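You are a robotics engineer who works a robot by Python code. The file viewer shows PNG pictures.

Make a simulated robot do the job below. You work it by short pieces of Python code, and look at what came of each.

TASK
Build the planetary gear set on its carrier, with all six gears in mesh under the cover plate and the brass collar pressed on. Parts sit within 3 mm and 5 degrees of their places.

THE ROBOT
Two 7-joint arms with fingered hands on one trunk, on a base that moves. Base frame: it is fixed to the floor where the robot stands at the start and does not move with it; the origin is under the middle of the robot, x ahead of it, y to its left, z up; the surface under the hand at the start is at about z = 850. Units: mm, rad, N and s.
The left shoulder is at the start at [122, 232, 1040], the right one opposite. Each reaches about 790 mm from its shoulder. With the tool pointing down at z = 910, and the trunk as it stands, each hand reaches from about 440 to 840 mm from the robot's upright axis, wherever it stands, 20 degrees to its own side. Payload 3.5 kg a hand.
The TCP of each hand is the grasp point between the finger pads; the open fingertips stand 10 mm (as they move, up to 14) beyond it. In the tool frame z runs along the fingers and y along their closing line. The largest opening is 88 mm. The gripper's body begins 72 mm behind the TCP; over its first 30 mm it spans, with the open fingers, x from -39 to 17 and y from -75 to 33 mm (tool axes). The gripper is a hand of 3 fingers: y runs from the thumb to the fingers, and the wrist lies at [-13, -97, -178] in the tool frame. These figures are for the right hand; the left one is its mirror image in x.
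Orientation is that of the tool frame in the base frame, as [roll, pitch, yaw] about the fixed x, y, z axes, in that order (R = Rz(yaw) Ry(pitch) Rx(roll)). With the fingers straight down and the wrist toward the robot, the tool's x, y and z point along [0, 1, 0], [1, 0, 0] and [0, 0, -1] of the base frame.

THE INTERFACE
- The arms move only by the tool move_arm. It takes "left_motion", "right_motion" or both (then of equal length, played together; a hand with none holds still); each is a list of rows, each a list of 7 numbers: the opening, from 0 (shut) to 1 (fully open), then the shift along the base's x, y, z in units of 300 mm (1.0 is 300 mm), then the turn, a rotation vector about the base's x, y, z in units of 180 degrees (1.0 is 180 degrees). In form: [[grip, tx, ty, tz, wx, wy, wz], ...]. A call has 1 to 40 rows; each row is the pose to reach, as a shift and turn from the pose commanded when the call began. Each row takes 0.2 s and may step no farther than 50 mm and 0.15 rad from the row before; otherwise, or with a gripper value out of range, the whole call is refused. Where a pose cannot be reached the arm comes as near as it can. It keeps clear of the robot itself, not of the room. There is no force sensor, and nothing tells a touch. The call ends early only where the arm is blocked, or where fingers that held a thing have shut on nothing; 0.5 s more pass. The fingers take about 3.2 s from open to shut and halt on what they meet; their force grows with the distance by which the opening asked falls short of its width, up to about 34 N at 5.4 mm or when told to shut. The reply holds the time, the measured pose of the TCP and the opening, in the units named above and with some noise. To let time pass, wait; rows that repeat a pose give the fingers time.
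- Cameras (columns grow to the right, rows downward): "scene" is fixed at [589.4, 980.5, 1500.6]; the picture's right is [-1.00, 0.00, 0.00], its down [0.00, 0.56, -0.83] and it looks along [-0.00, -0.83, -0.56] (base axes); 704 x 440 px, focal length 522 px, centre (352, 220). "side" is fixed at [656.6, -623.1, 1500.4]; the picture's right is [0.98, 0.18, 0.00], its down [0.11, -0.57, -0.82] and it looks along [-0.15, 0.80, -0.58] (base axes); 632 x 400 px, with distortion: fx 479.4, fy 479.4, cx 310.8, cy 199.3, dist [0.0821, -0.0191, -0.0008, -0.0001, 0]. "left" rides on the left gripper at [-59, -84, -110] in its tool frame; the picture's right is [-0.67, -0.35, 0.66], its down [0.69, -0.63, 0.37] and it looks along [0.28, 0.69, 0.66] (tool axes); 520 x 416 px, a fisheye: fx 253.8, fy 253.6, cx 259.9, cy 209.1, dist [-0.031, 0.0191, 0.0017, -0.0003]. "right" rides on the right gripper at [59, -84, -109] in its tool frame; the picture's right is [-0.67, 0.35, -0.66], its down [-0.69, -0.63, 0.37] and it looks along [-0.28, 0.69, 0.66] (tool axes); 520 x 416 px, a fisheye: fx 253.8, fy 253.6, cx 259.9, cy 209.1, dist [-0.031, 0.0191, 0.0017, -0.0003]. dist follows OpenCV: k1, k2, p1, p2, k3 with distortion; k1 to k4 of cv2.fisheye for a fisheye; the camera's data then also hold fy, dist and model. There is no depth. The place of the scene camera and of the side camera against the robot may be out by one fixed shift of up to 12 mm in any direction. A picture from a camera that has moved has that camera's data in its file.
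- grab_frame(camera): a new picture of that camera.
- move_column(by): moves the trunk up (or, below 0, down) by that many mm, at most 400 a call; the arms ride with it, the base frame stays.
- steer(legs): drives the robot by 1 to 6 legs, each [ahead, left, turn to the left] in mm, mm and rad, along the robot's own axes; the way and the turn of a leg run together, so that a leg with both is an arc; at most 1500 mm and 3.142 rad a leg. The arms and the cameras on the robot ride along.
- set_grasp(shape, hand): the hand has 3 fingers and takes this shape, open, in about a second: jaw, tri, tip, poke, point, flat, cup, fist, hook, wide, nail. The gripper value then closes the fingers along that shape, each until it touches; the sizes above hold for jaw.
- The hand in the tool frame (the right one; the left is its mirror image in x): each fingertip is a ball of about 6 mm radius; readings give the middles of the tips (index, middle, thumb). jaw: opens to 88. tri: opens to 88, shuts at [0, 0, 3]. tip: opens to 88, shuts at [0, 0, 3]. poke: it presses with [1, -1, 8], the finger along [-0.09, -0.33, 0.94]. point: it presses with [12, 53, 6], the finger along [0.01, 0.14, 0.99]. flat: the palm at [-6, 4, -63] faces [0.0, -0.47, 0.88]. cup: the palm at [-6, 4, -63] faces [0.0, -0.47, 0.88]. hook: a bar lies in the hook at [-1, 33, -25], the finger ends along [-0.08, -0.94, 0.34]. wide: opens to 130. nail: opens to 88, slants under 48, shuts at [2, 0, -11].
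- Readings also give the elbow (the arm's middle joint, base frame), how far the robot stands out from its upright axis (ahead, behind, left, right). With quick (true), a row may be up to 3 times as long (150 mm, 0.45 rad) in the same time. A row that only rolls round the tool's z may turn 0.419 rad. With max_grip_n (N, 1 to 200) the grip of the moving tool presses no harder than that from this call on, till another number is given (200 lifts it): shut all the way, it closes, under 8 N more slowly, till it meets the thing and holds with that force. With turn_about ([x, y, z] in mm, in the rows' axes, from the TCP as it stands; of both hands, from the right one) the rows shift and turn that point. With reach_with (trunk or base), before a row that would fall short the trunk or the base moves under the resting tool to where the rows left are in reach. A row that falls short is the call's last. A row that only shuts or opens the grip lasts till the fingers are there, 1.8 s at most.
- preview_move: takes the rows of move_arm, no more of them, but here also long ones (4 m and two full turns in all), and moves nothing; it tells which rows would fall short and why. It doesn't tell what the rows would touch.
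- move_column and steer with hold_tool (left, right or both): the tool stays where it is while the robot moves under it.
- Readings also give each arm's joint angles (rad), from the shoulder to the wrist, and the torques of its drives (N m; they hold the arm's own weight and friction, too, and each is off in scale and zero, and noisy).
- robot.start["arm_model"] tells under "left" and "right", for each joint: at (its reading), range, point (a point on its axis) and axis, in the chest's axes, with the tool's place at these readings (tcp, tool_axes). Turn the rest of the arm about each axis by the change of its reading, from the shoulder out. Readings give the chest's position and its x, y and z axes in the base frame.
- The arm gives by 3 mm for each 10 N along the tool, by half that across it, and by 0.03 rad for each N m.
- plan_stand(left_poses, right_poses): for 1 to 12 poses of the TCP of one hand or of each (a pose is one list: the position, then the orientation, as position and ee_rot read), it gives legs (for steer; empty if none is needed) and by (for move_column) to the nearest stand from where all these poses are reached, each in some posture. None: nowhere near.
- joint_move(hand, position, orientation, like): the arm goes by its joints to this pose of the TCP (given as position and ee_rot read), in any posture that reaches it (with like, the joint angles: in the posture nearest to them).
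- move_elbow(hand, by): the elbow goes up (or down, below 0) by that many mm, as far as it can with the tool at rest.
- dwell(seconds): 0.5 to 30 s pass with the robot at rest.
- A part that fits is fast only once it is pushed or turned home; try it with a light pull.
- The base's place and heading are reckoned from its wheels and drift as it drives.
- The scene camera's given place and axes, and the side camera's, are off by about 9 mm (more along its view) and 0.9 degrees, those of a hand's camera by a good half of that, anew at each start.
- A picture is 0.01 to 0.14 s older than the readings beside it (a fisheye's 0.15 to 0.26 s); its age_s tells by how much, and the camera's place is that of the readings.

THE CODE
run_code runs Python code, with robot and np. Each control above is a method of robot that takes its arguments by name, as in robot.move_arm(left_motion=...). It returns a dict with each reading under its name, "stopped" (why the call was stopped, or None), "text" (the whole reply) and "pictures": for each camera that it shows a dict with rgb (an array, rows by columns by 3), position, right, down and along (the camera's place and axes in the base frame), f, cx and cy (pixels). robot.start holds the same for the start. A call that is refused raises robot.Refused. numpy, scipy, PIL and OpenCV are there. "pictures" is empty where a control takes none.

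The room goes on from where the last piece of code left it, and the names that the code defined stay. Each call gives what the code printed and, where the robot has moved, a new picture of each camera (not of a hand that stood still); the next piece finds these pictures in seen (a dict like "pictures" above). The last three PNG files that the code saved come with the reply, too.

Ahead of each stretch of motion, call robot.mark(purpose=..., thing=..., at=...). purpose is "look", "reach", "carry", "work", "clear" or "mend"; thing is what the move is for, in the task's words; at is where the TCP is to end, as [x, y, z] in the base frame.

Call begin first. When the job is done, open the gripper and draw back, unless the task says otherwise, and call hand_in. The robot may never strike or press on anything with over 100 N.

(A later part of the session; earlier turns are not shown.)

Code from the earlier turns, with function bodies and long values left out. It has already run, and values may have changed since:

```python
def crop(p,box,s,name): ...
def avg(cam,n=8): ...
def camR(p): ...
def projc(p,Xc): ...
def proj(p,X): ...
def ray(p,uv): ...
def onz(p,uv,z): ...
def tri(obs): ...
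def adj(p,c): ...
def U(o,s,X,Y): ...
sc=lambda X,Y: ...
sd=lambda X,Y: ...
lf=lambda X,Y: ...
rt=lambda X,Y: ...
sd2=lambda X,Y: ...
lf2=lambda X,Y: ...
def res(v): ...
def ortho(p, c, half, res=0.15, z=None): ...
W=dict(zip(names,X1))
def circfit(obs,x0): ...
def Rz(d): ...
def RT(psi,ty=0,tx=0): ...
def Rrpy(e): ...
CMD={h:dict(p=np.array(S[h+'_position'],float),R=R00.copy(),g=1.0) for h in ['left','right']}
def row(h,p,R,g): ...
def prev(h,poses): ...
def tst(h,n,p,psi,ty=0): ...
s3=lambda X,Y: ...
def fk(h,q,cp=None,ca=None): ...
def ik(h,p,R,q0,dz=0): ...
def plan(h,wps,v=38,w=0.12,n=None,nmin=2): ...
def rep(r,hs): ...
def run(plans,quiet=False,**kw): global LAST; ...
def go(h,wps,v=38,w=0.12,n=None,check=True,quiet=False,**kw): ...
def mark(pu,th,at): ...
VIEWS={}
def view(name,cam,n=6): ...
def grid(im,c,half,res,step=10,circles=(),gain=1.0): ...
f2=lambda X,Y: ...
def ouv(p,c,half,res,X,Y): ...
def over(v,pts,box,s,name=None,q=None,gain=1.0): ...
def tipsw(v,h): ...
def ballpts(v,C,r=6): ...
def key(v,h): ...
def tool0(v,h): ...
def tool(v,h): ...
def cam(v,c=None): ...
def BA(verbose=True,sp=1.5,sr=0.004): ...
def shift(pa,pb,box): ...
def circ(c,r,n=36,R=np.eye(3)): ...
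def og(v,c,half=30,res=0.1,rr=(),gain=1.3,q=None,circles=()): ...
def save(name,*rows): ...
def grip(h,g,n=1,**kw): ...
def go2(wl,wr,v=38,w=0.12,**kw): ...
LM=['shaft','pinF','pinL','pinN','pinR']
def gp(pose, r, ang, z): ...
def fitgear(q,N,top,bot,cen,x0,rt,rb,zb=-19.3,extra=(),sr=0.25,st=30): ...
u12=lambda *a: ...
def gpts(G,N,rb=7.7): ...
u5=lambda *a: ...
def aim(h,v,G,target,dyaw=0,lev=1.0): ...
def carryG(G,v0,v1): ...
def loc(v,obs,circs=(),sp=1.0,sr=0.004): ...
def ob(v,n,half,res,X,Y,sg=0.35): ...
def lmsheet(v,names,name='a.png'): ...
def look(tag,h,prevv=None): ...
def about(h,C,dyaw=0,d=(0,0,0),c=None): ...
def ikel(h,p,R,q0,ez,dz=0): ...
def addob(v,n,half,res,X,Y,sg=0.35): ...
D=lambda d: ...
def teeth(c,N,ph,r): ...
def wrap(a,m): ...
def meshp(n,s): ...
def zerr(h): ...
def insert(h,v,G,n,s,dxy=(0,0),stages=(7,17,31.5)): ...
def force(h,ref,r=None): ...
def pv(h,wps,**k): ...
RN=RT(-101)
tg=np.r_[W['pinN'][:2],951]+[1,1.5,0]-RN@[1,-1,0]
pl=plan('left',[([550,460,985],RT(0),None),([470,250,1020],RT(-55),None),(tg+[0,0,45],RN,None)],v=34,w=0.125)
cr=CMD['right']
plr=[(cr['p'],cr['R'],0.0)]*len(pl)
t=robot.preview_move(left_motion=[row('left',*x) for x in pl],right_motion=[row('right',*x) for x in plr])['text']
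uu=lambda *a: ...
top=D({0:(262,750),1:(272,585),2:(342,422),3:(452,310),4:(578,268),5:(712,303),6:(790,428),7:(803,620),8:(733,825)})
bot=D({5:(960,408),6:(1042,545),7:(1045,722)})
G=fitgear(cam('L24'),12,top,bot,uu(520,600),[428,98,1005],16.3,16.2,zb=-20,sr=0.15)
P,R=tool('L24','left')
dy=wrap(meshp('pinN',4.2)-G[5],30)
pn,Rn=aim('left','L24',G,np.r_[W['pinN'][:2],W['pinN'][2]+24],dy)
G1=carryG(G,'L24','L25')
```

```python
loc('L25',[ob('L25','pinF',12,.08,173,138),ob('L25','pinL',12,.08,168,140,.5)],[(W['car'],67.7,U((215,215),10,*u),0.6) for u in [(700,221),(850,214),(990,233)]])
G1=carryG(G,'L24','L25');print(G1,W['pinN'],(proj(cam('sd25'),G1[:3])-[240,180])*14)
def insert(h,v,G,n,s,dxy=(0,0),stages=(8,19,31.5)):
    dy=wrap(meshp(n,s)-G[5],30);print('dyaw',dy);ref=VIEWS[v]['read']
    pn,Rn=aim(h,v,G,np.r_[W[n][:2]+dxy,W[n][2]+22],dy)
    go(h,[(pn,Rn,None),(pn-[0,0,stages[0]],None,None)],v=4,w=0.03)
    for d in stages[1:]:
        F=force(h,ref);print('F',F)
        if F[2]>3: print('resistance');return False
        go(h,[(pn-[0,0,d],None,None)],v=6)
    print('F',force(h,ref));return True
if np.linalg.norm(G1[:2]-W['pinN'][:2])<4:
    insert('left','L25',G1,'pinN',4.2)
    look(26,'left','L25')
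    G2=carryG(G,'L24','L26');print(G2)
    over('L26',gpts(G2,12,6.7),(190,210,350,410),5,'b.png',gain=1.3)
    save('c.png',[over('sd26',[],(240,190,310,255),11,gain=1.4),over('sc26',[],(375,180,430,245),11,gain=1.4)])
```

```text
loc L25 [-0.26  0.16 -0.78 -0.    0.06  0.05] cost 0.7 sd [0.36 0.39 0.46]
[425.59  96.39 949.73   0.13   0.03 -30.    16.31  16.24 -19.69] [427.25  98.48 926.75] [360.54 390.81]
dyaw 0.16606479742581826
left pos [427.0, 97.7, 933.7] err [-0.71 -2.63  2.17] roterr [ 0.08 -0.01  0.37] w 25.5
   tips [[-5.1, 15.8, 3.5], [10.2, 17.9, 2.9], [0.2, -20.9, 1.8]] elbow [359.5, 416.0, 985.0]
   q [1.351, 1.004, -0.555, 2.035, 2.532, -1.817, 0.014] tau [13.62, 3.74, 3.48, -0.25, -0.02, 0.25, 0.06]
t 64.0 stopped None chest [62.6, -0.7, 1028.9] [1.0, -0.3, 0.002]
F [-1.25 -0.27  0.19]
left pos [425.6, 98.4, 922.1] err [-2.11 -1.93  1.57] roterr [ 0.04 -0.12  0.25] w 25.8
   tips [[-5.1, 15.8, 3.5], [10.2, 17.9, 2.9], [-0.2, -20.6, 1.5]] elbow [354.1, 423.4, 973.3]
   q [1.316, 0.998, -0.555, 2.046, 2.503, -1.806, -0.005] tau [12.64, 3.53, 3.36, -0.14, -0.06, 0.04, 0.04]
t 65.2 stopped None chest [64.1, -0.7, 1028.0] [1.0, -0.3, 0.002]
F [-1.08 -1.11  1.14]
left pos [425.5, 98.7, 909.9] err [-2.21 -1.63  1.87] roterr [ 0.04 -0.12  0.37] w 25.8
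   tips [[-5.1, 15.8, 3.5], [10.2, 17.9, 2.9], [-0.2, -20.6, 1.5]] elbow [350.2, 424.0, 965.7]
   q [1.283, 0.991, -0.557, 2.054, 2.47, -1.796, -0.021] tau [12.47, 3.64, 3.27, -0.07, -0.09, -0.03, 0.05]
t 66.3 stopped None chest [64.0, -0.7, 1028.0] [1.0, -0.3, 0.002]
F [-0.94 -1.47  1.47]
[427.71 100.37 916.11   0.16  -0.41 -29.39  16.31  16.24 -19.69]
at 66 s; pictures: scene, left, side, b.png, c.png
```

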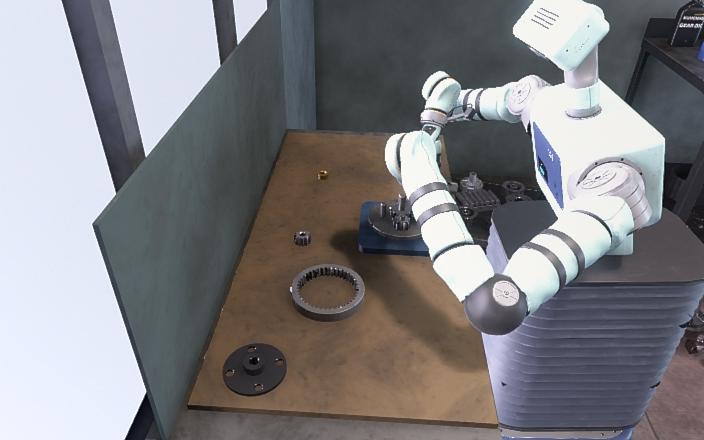

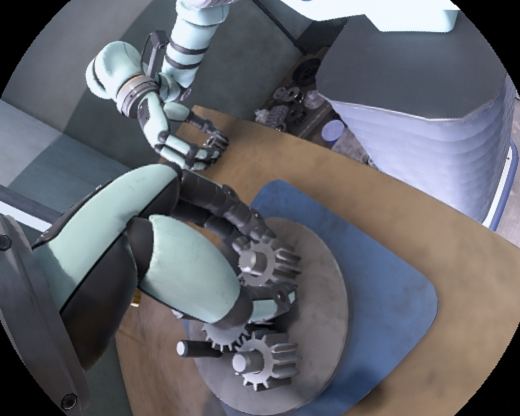

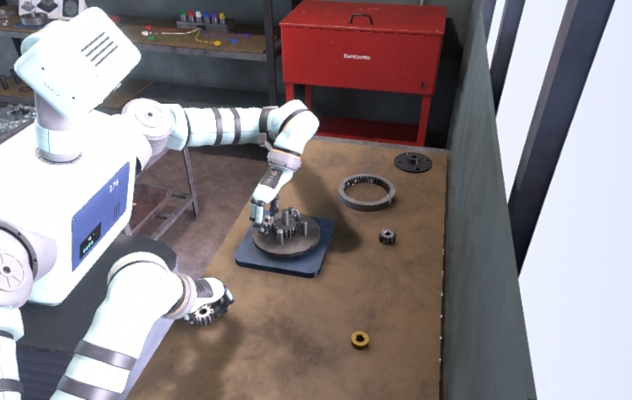

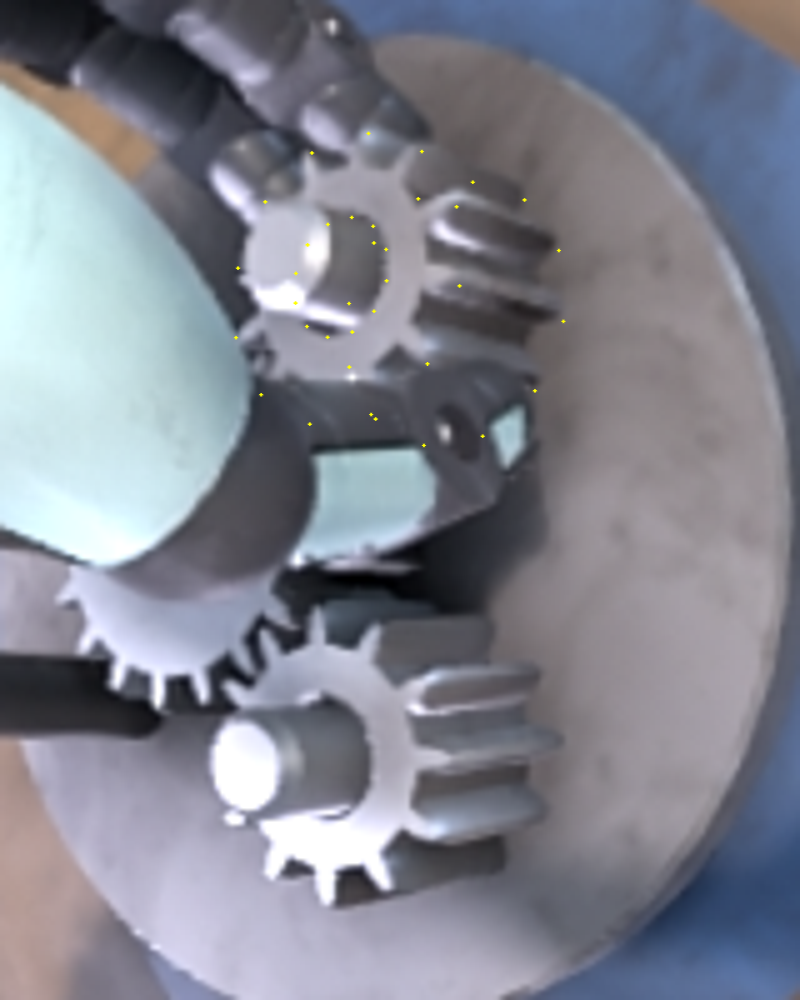

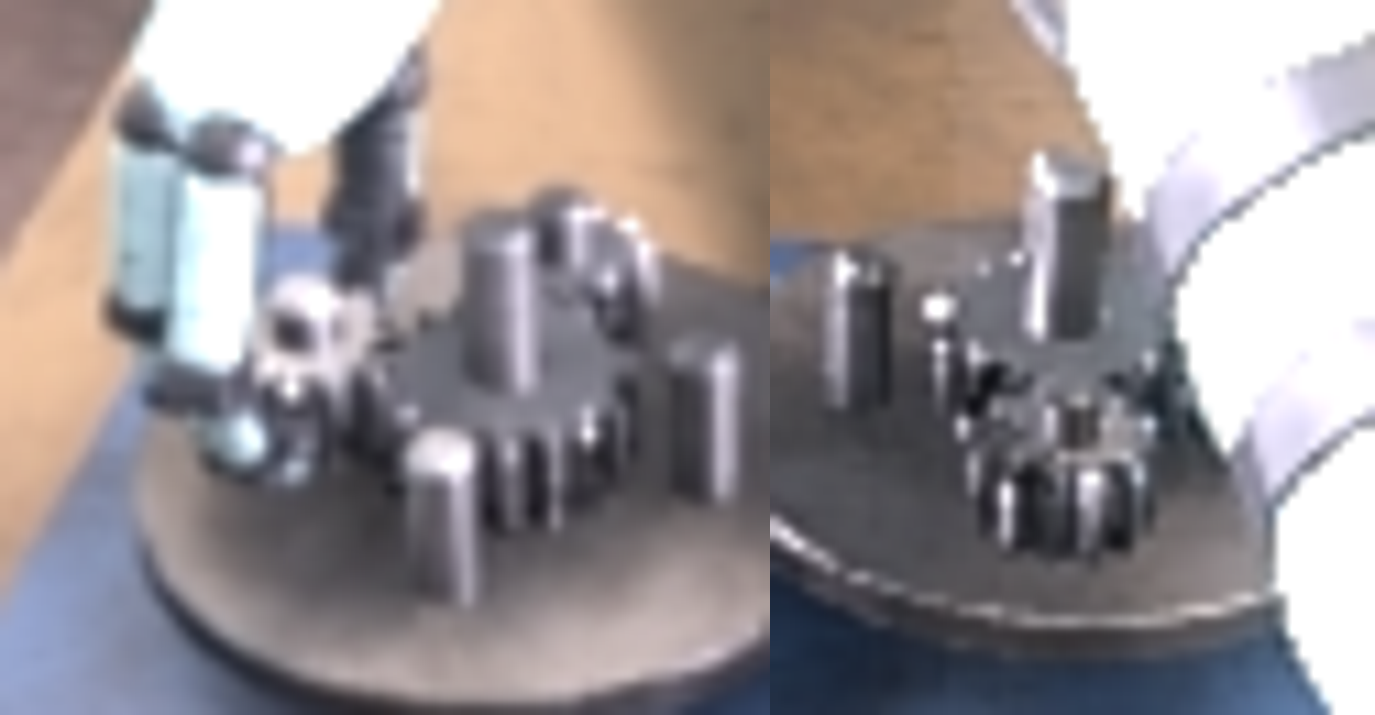

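```python
c=CMD['left']['p'].copy();cr=CMD['right']['p'].copy()
mark('clear','planet gear',c+[0,0,70])
grip('left',0.48)
mark('reach','planet gear',np.r_[W['g1'][:2],876])
r=go2([(c+[-2,0,68],None,0.52),([540,125,1000],RT(-88),0.6),(np.r_[W['g1'][:2]+[1,2],918],RT(-68),0.6)],[(cr+[1,0,25],None,None),(cr+[25,10,80],RT(38,14),None)],v=32)
look(27,'left');view('R27','right')
save('a.png',[over(v,[],(205,190,325,320),6,gain=1.3) for v in ['R24','R27']])
save('b.png',[og('L27',W['g1'],24,.1,rr=(6.7,12.5)),og('L27',W['collar'],24,.1,rr=(7,15)),og('L27',W['ring'],72,.3,rr=(64.3,))])
```

```text
left pos [427.0, 99.7, 909.7] err [-0.71 -0.63  1.67] roterr [ 0.04 -0.12  0.37] w 41.8
   tips [[-5.4, 27.2, 2.0], [10.3, 26.7, 3.6], [-0.3, -27.7, 2.3]] elbow [350.2, 424.0, 965.7]
   q [1.283, 0.991, -0.559, 2.051, 2.47, -1.798, -0.024] tau [13.35, 3.55, 3.27, 0.44, 0.35, 0.29, 0.07]
t 67.6 stopped None chest [64.2, -0.2, 1028.0] [1.0, -0.3, 0.002]
left pos [662.5, 144.2, 921.5] err [-2.97 -0.36  3.5 ] roterr [ 0.11 -0.02 -0.17] w 51.7
   tips [[-4.9, 32.5, 3.3], [9.3, 32.4, 3.2], [0.5, -32.6, 1.7]] elbow [394.3, 361.2, 1000.5]
   q [1.534, 0.833, -0.649, 1.213, 2.114, -1.707, -0.037] tau [17.7, 3.81, 3.14, 2.19, 0.3, 0.28, 0.07]
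right pos [397.8, -105.9, 955.7] err [-1.73 -2.67  1.76] roterr [-0.14 -0.22  0.09] w 24.1
   tips [[5.5, 15.7, 3.5], [-9.8, 16.2, 4.0], [-0.1, -21.0, 2.4]] elbow [325.8, -452.8, 982.6]
   q [1.229, 1.115, -0.318, 2.445, -2.185, 1.81, -2.801] tau [9.86, 4.92, 4.23, -1.14, -0.06, -0.5, -0.14]
t 71.5 stopped None chest [64.9, -0.4, 1027.4] [1.0, -0.3, 0.002]
at 72 s; pictures: scene, right, left, side, a.png, b.png
```

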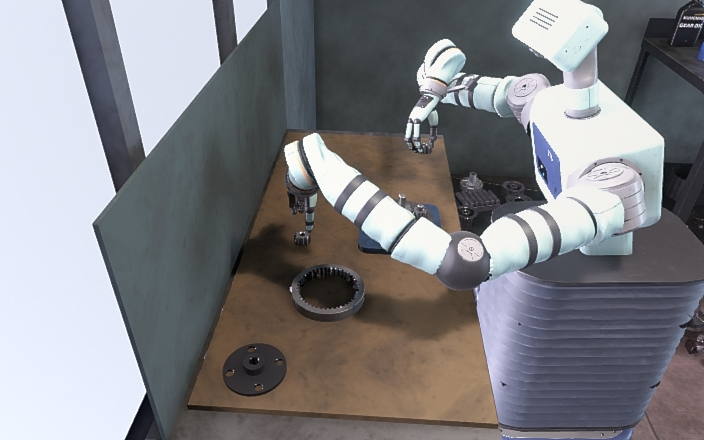

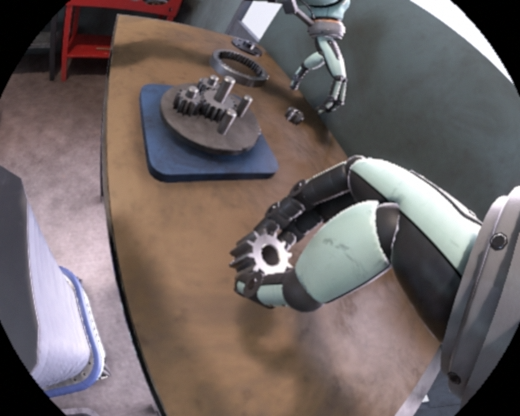

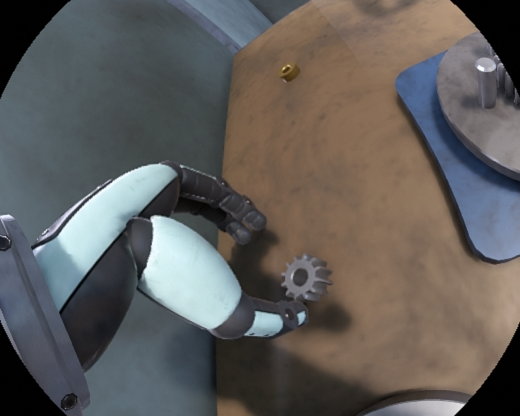

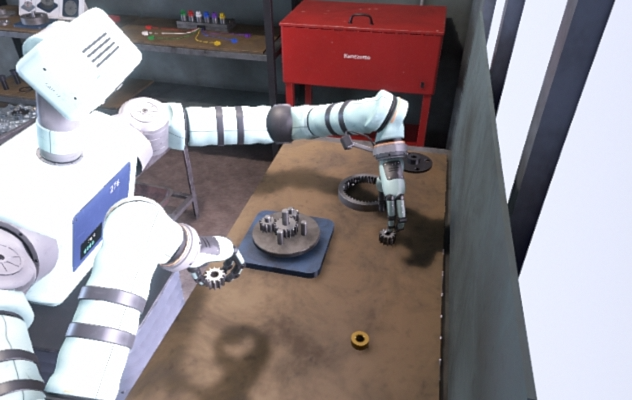

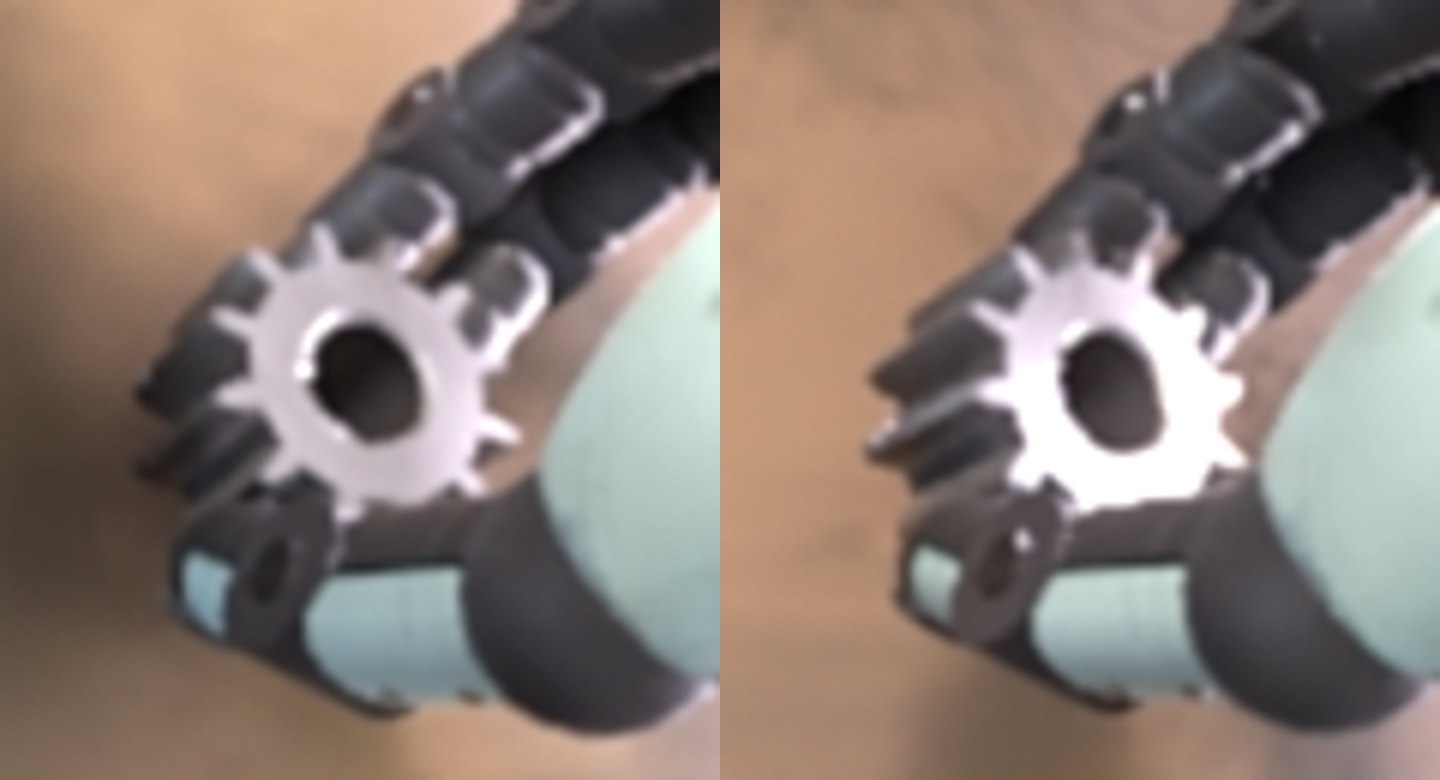

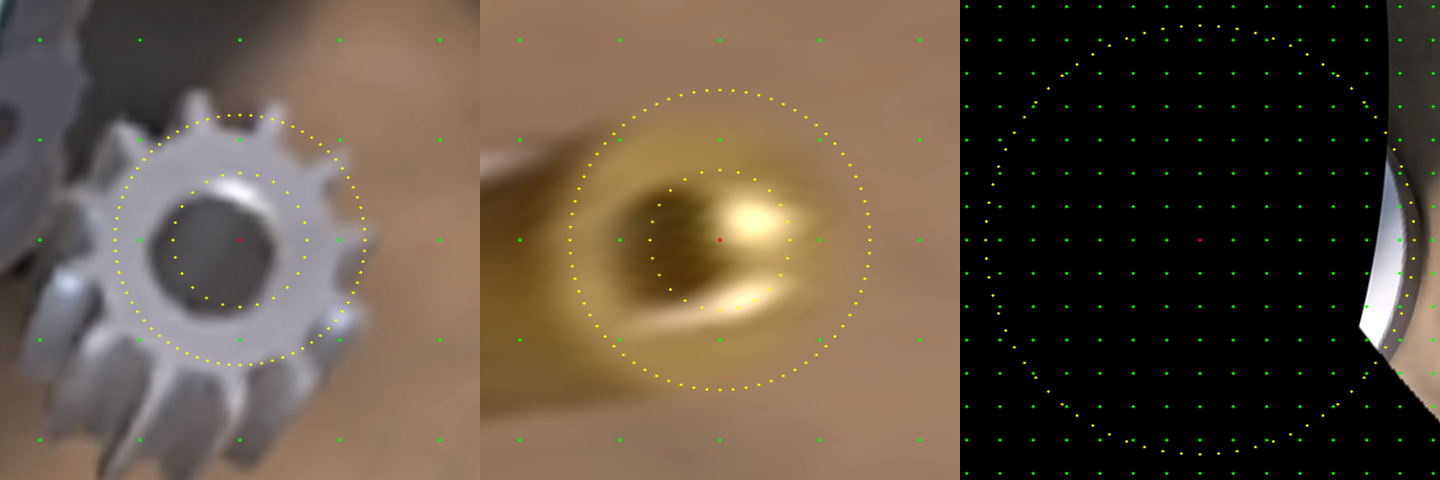

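```python
uu=lambda *a:U((205,190),6,*a)
top=D({-1:(290,480),0:(252,390),1:(251,303),2:(293,247),3:(359,230),4:(431,250),5:(484,308),6:(523,383),7:(527,462)});bot=D({1:(147,380),0:(143,455),2:(188,326)})
G=fitgear(cam('R27'),12,top,bot,uu(392,388),[398,-106,962],16.4,16.2,zb=-20,sr=0.15)
dy=wrap(meshp('pinR',4.2)-G[5]+41,30)-41;print('dy',dy)
pn,Rn=aim('right','R27',G,np.r_[W['pinR'][:2],W['pinR'][2]+29],dy)
P,R=tool('L27','left');offL=P-CMD['left']['p']
RgL=RT(-68);tl=np.r_[W['g1'][:2]+[-0.8,2.0],873]-RgL@[0.5,-1,2.7]-offL
mark('carry','planet gear',np.r_[W['pinR'][:2],909])
r=go2([(tl,RgL,None)],[(pn+[-8,-30,32],Rn,None),(pn,Rn,None)],v=26,w=0.1)
look(28,'right');view('L28','left')
lmsheet('R28',LM)
over('R28',[],(210,205,310,305),12,'b.png',gain=1.1)
save('c.png',[over('sd28',[],(255,195,310,255),14,gain=1.4),over('sc28',[],(375,165,430,225),14,gain=1.5)])
```

```text
fit [ 396.83 -107.65  962.77    4.47    4.3   167.6    16.38   16.19  -20.16] cost 4.0 sd [0.77 0.25 1.   0.6  0.7  0.4  0.14 0.14 0.35]
dy -32.4331377720394
left pos [664.7, 144.3, 873.7] err [-1.86  0.5   1.5 ] roterr [-0.01 -0.07 -0.17] w 51.7
   tips [[-4.9, 32.5, 3.3], [9.3, 32.4, 3.2], [0.5, -32.6, 1.7]] elbow [389.0, 362.1, 974.8]
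   q [1.443, 0.801, -0.646, 1.216, 2.032, -1.625, -0.112] tau [17.99, 3.56, 3.02, 2.35, 0.29, 0.22, 0.05]
right pos [465.7, 60.2, 948.9] err [-0.37 -1.52  2.01] roterr [0.06 0.16 0.19] w 24.5
   tips [[5.5, 15.7, 3.5], [-9.8, 16.2, 4.0], [-0.1, -21.0, 2.4]] elbow [413.6, -269.9, 1113.2]
   q [2.033, 0.668, -1.215, 2.046, -2.585, 1.908, -1.983] tau [13.26, 4.04, 5.78, -1.23, -0.29, -0.34, -0.1]
t 74.7 stopped None chest [63.2, 0.6, 1029.6] [1.0, -0.3, 0.002]
at 75 s; pictures: scene, right, left, side, a.png, b.png, c.png
```

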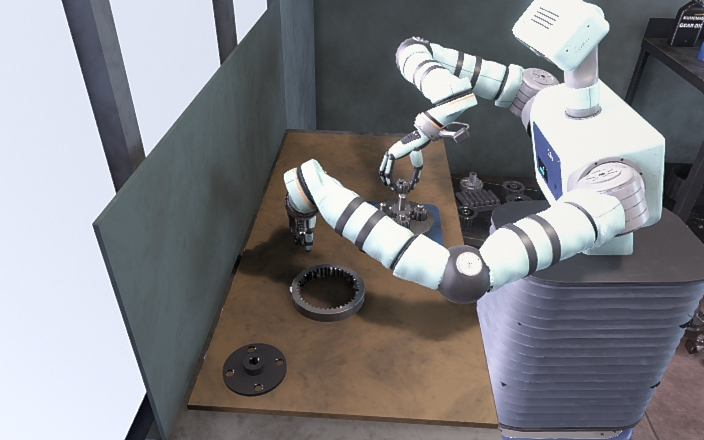

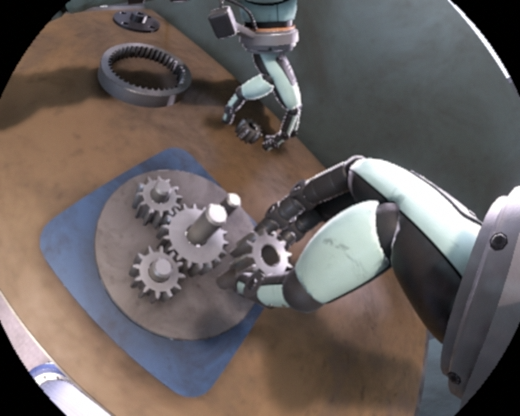

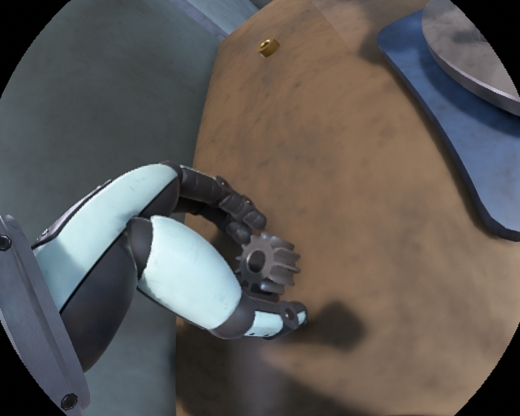

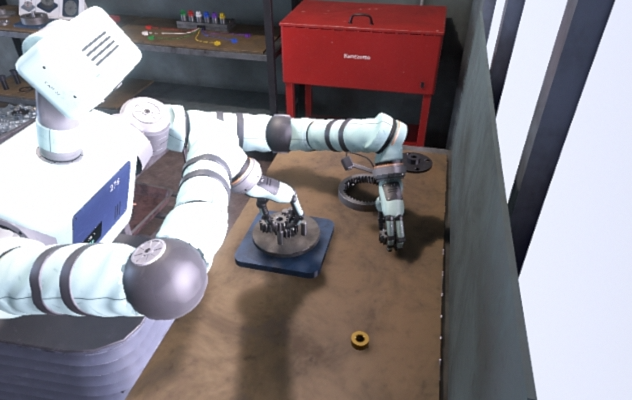

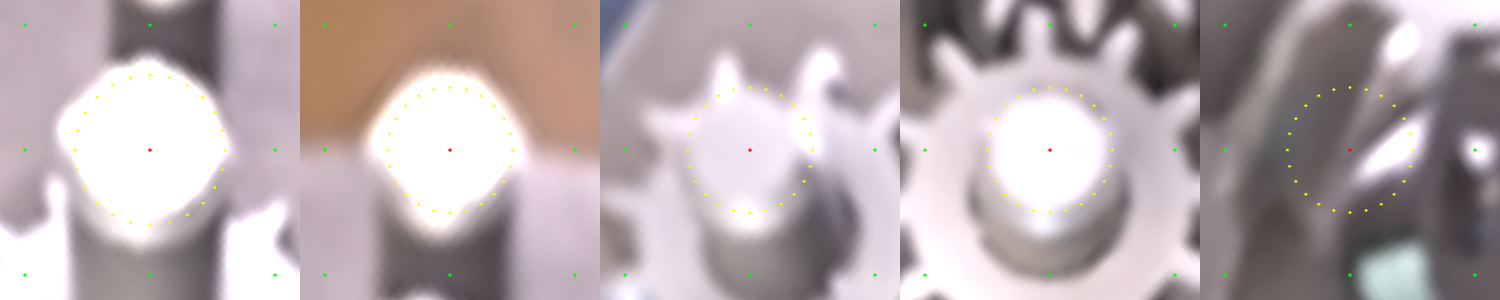

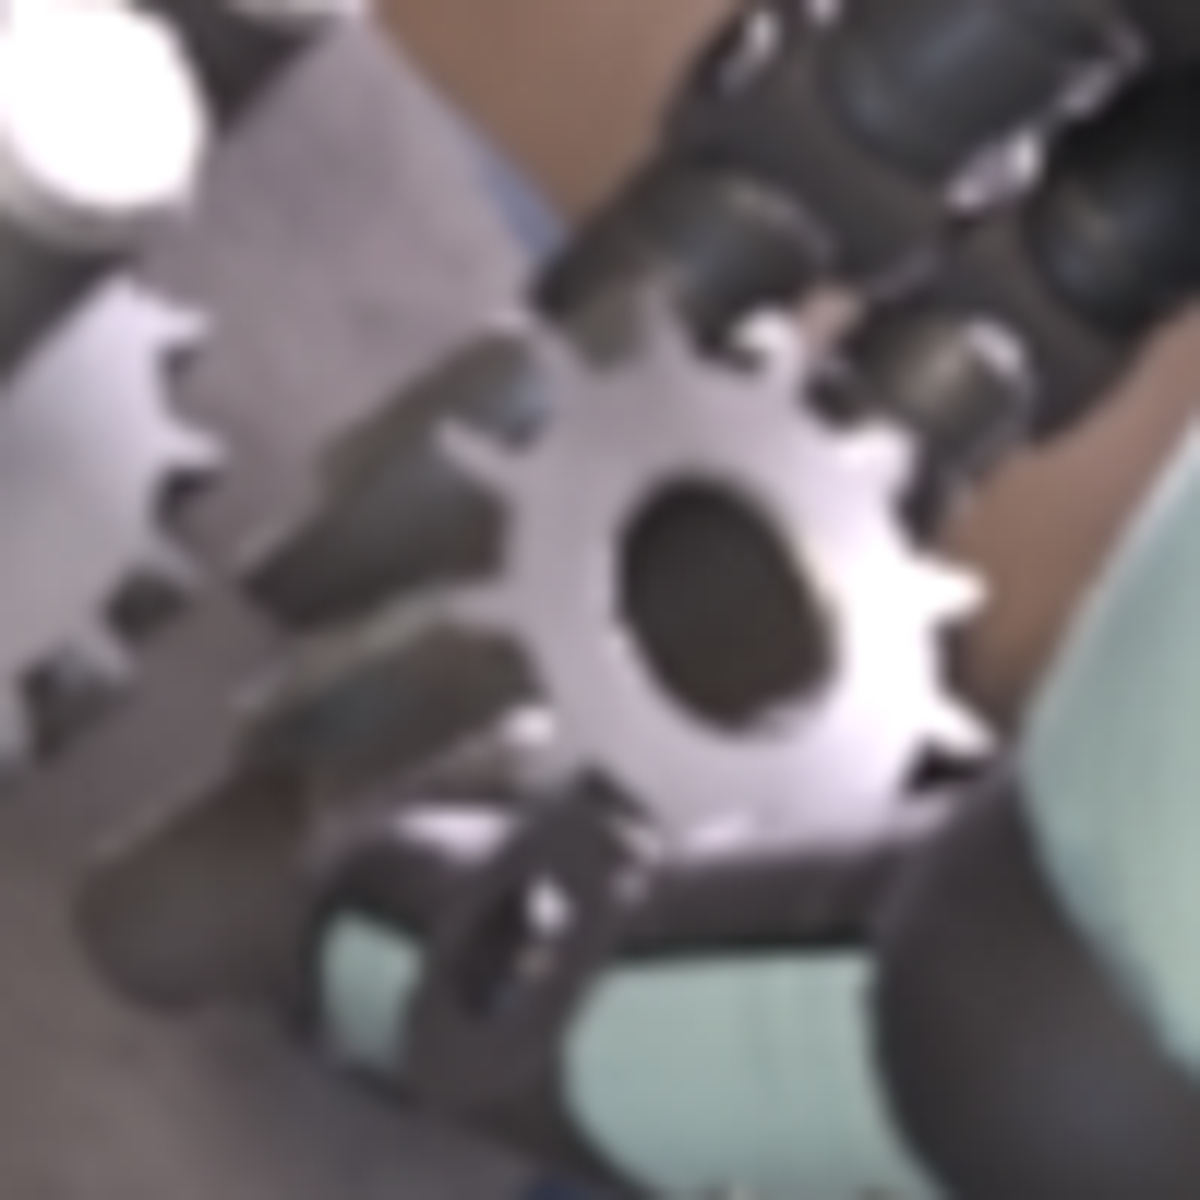

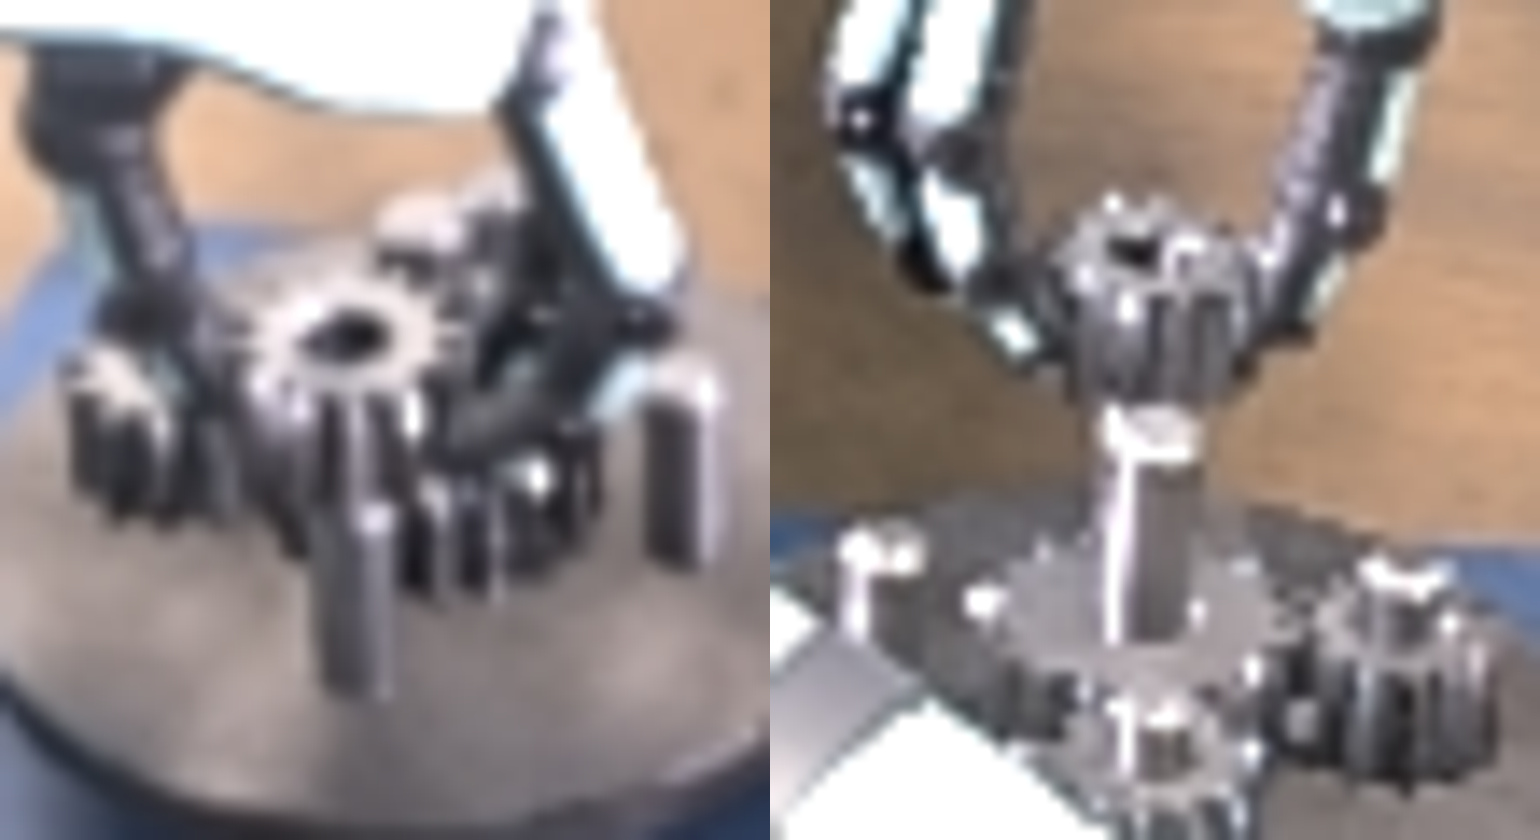

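```python
loc('R28',[ob('R28','shaft',12,.08,146,140),ob('R28','pinF',12,.08,146,140),ob('R28','pinL',12,.08,146,148,.5),ob('R28','pinN',12,.08,148,150)])
uu=lambda *a:U((210,205),12,*a)
top=D({0:(440,606),1:(436,430),2:(520,320),3:(655,290),4:(797,322),5:(908,435),6:(988,586),7:(996,745)});bot=D({1:(236,580),0:(228,735),2:(312,470)})
ex=[(cam('sc28'),U((375,165),14,383,248),0.4),(cam('sd28'),U((255,195),14,345,337),0.25)]
G=fitgear(cam('R28'),12,top,bot,uu(727,602),[463,59,956],16.4,16.2,zb=-20,extra=ex,sr=0.2)
print('bottom',gp(G,0,0,-20),W['pinR'])
save('a.png',[og('R28',W['sunS'],60,.15,rr=(20,),gain=1,circles=teeth(W['sunS'],18,4.2,23.5)+teeth(W['pinL'],12,16,16.3)+teeth(W['pinN'],12,0,16.3)),og('L28',W['g1'],24,.06,rr=(6.7,12.5))])
P,R=tool('L28','left');print('g1 mid in tool',R.T@(W['g1']-[0,0,10]-P))
```

```text
loc R28 [ 0.17 -0.26 -1.02  0.04 -0.01 -0.1 ] cost 1.7 sd [0.34 0.13 0.5 ]
fit [462.57  59.16 955.6   -0.08  -0.47 135.49  16.35  16.25 -19.99] cost 6.2 sd [0.26 0.15 0.31 0.71 0.78 0.49 0.13 0.17 0.32]
bottom [462.74  59.13 935.6 ] [462.44  58.85 926.75]
g1 mid in tool [-0.86  1.54  0.8 ]
at 75 s; pictures: a.png
```

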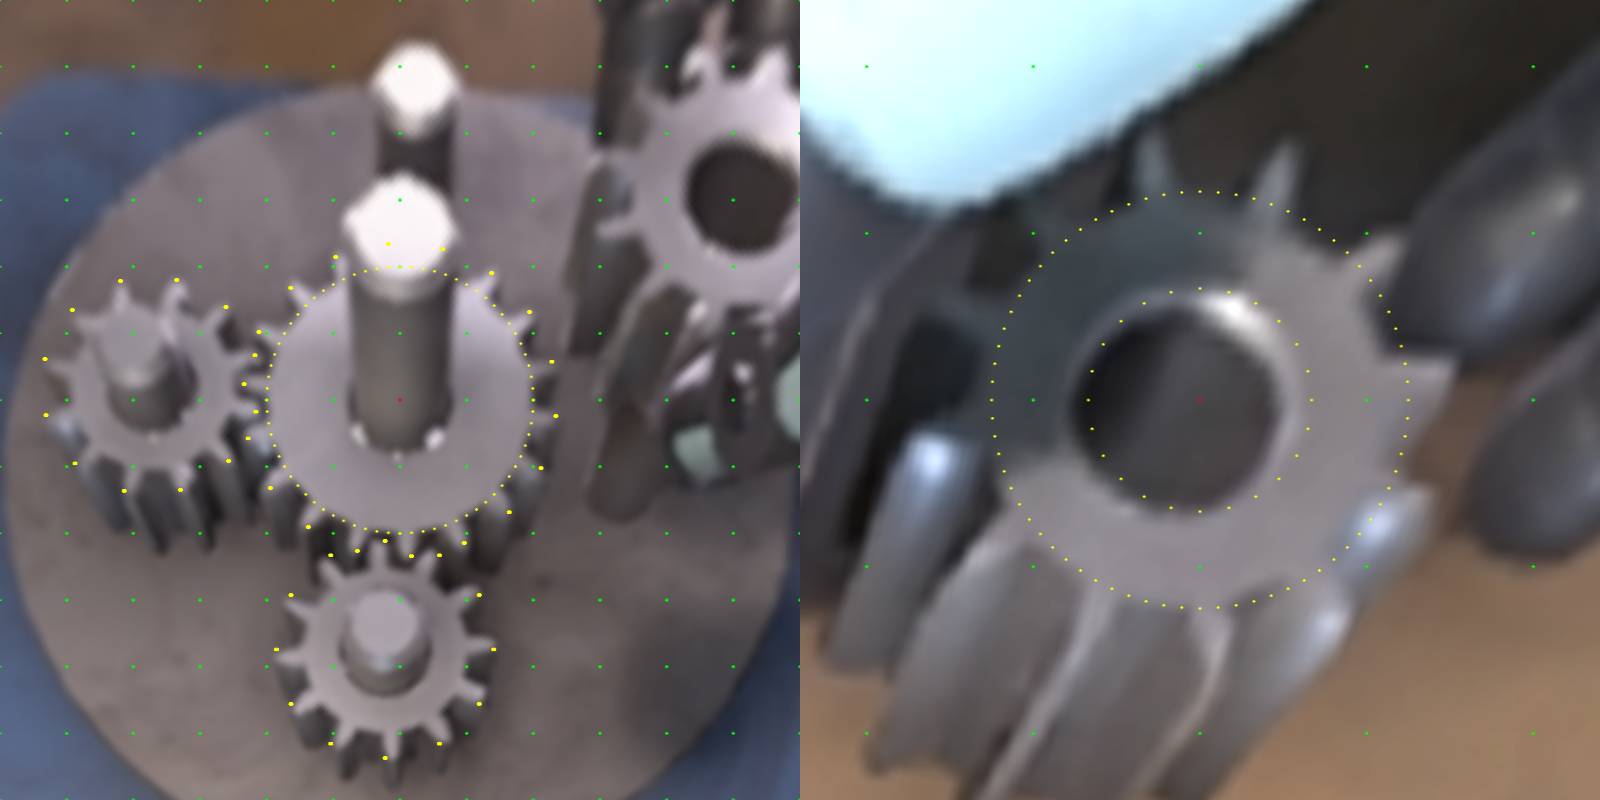

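```python
ok=insert('right','R28',G,'pinR',4.0)
look(29,'right','R28')
G2=carryG(G,'R28','R29');print(G2)
over('R29',gpts(G2,12,6.7),(110,150,320,340),5,'b.png',gain=1.1)
save('c.png',[over('sd29',[],(250,195,320,260),11,gain=1.4),over('sc29',[],(372,175,437,240),11,gain=1.4)])
```

```text
dyaw -0.022778279988898475
right pos [463.7, 60.1, 933.0] err [-2.17 -1.33  0.98] roterr [-0.12  0.13  0.27] w 24.5
   tips [[5.5, 15.7, 3.5], [-10.2, 17.4, 3.8], [-0.1, -21.0, 2.4]] elbow [412.4, -269.4, 1120.9]
   q [2.046, 0.672, -1.276, 2.061, -2.56, 1.843, -1.913] tau [12.47, 2.79, 5.73, -0.6, 0.23, -0.2, -0.19]
t 76.4 stopped None chest [63.2, 0.8, 1030.1] [1.0, -0.3, 0.002]
F [2.61 0.32 0.74]
right pos [464.7, 60.4, 921.9] err [-1.17 -1.03  0.88] roterr [-0.07  0.21  0.23] w 24.6
   tips [[5.5, 15.7, 3.5], [-9.3, 16.5, 3.5], [0.8, -20.4, 1.2]] elbow [412.2, -270.8, 1111.5]
   q [2.025, 0.67, -1.292, 2.07, -2.581, 1.829, -1.897] tau [11.91, 5.0, 4.64, -0.79, -0.05, 0.14, -0.21]
t 77.5 stopped None chest [63.1, 1.0, 1029.9] [1.0, -0.3, 0.002]
F [-0.17  2.81  1.71]
right pos [464.3, 59.6, 909.4] err [-1.57 -1.83  0.88] roterr [-0.12  0.13  0.22] w 24.9
   tips [[5.5, 15.7, 3.5], [-10.4, 17.4, 2.9], [0.8, -20.4, 1.2]] elbow [416.2, -270.0, 1104.4]
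   q [2.007, 0.661, -1.312, 2.075, -2.606, 1.817, -1.874] tau [12.35, 3.63, 5.32, -1.09, -0.08, -0.05, -0.19]
t 78.6 stopped None chest [63.0, 0.9, 1029.9] [1.0, -0.3, 0.002]
F [0.54 1.48 0.86]
[461.15  57.61 916.92  -0.22   0.11 135.31  16.35  16.25 -19.99]
at 79 s; pictures: scene, right, side, b.png, c.png
```

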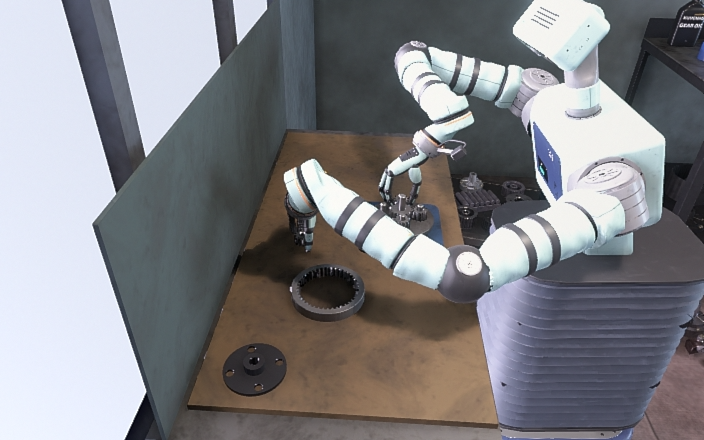

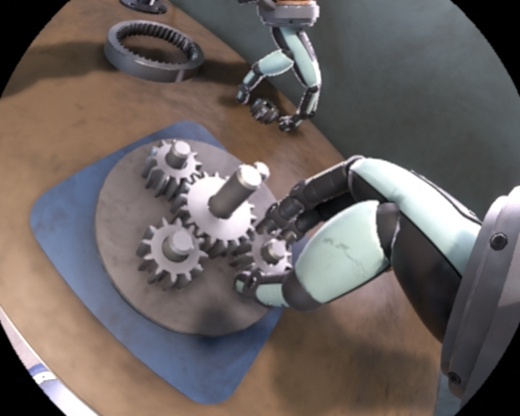

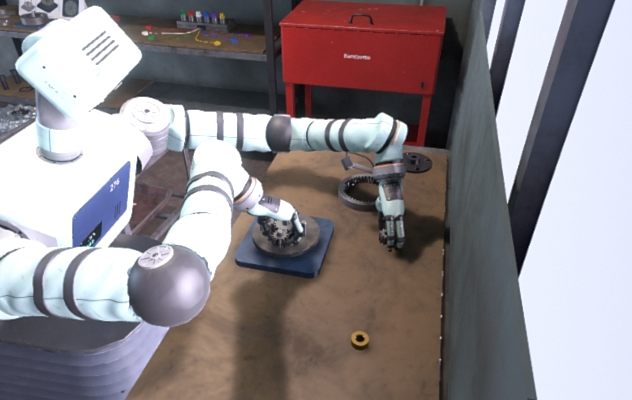

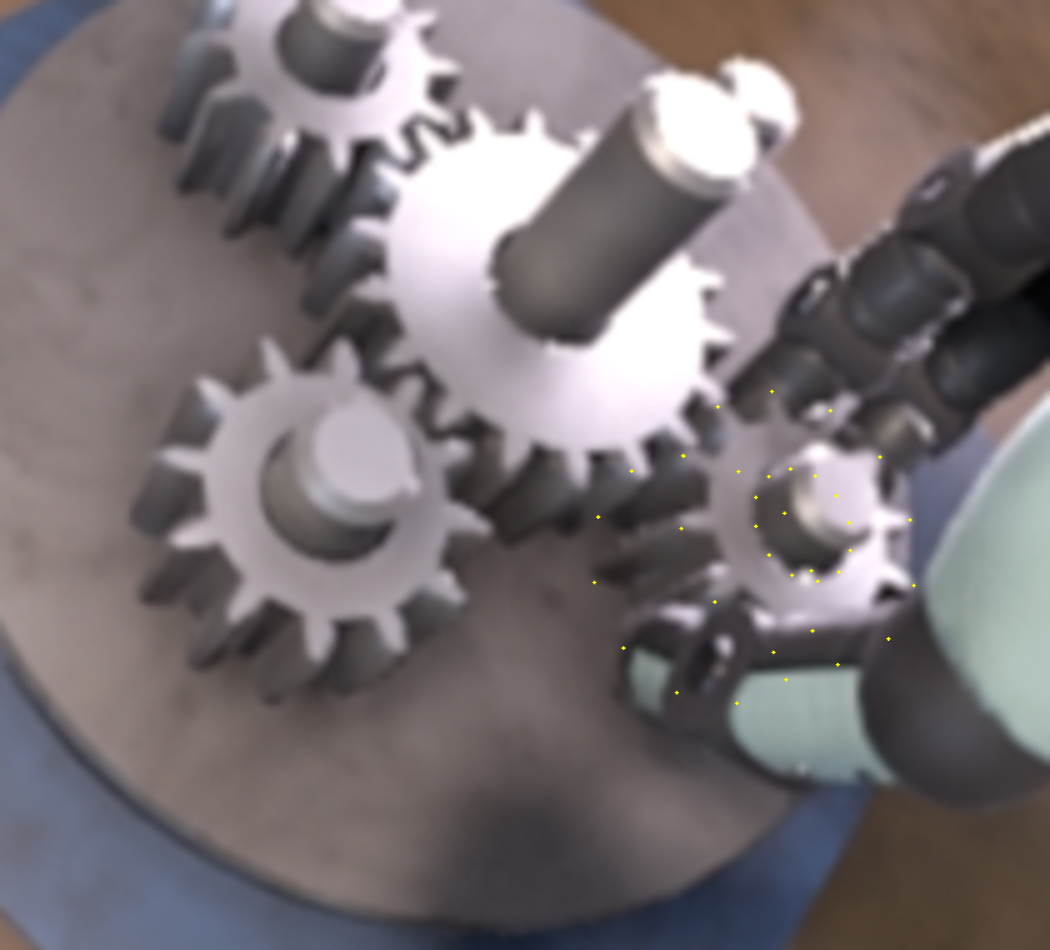

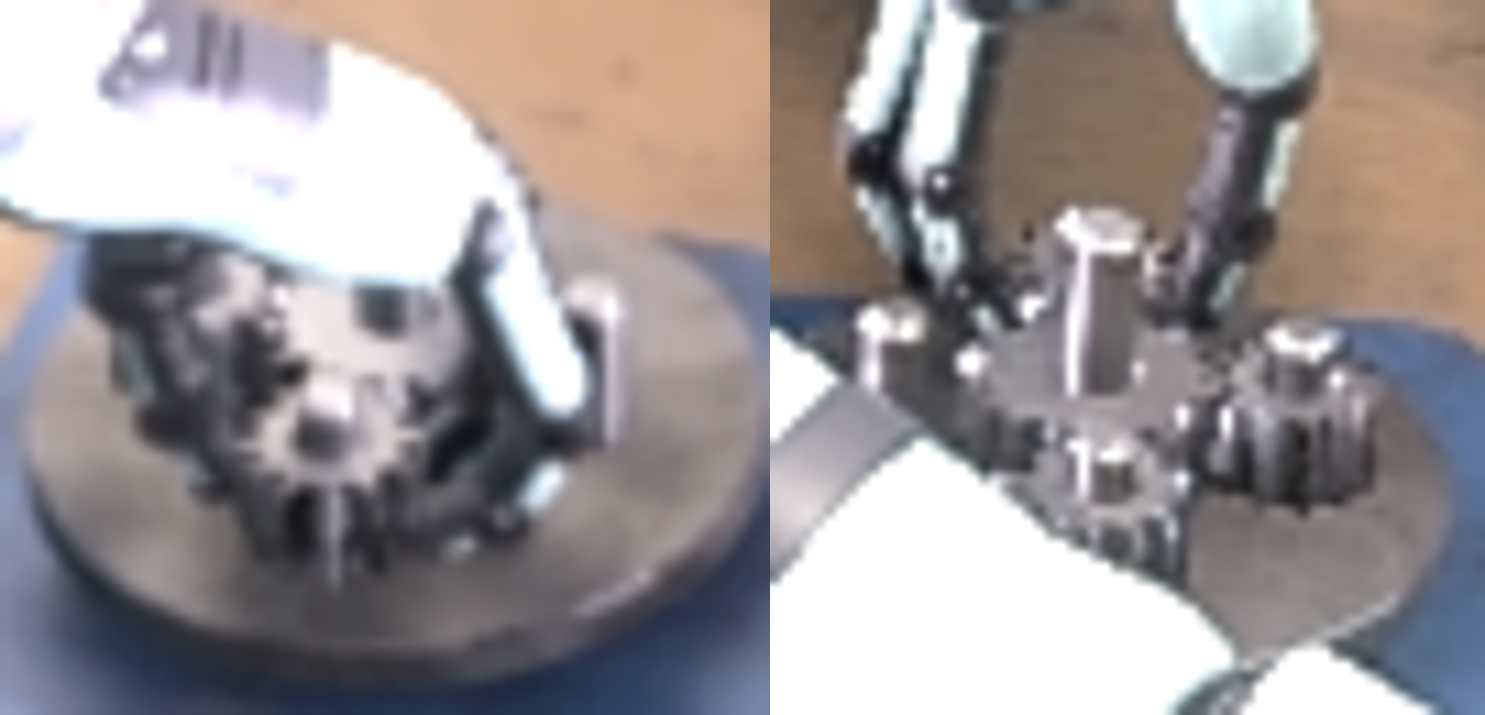

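```python
cl=CMD['left'];cr=CMD['right'];c=cr['p'].copy()
mark('clear','planet gear',[470,-180,970])
run({'left':[(cl['p'],cl['R'],0.0)]*5,'right':[(cr['p'],cr['R'],0.48)]*5},max_grip_n=10)
view('L30','left')
mark('carry','planet gear',np.r_[W['pinF'][:2],909])
r=go2([(cl['p']+[0,0,28],None,None),(cl['p']+[-40,-5,85],RT(-72),None)],[(c+[0,-4,66],None,0.52),([468,-60,992],RT(25,4),0.55),([470,-180,970],RT(40),0.55)],v=32)
look(31,'left');view('R31','right')
save('a.png',[over(v,[],(220,220,320,320),8,gain=1.3) for v in ['L30','L31']])
save('b.png',[og('R31',W['sunS'],60,.15,rr=(20,),gain=1,circles=teeth(W['sunS'],18,4.2,23.5))])
```

```text
left pos [664.8, 144.2, 873.8] err [-1.76  0.4   1.6 ] roterr [-0.01 -0.07 -0.17] w 26.5
   tips [[-4.4, 18.9, 4.6], [10.0, 17.4, 2.9], [-0.6, -20.8, 1.9]] elbow [389.7, 360.8, 973.1]
   q [1.442, 0.799, -0.646, 1.215, 2.032, -1.623, -0.113] tau [17.68, 3.64, 3.18, 2.44, 0.29, 0.28, 0.07]
right pos [464.3, 59.2, 909.6] err [-1.57 -2.23  1.08] roterr [-0.12  0.13  0.22] w 40.1
   tips [[4.5, 27.1, 3.9], [-9.8, 27.0, 3.4], [-0.4, -28.1, 4.2]] elbow [416.2, -270.0, 1104.4]
   q [2.007, 0.663, -1.312, 2.075, -2.606, 1.817, -1.876] tau [12.73, 3.41, 5.44, -0.88, -0.2, -0.31, -0.14]
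t 81.0 stopped None chest [63.0, 0.7, 1029.9] [1.0, -0.3, 0.002]
left pos [626.7, 137.3, 960.3] err [ 0.14 -1.5   3.1 ] roterr [ 0.18 -0.06  0.28] w 26.7
   tips [[-5.4, 17.1, 3.0], [9.8, 19.6, 2.3], [-1.3, -20.7, 2.7]] elbow [387.5, 378.9, 1020.5]
   q [1.566, 0.908, -0.646, 1.358, 2.229, -1.778, 0.065] tau [17.94, 3.62, 3.59, 1.2, 0.4, 0.3, 0.06]
right pos [466.0, -180.3, 972.7] err [-4.  -0.3  2.7] roterr [ 0.18  0.41 -0.34] w 46.3
   tips [[5.4, 29.2, 4.7], [-9.7, 29.0, 3.4], [-0.2, -29.5, 2.9]] elbow [242.5, -494.5, 1124.6]
   q [1.843, 1.632, -1.133, 2.281, -1.775, 1.23, -3.0] tau [8.11, 2.1, 4.85, -1.78, 0.07, -0.41, -0.12]
t 84.8 stopped None chest [64.5, -0.2, 1029.4] [1.0, -0.3, 0.002]
at 85 s; pictures: scene, right, left, side, a.png, b.png
```

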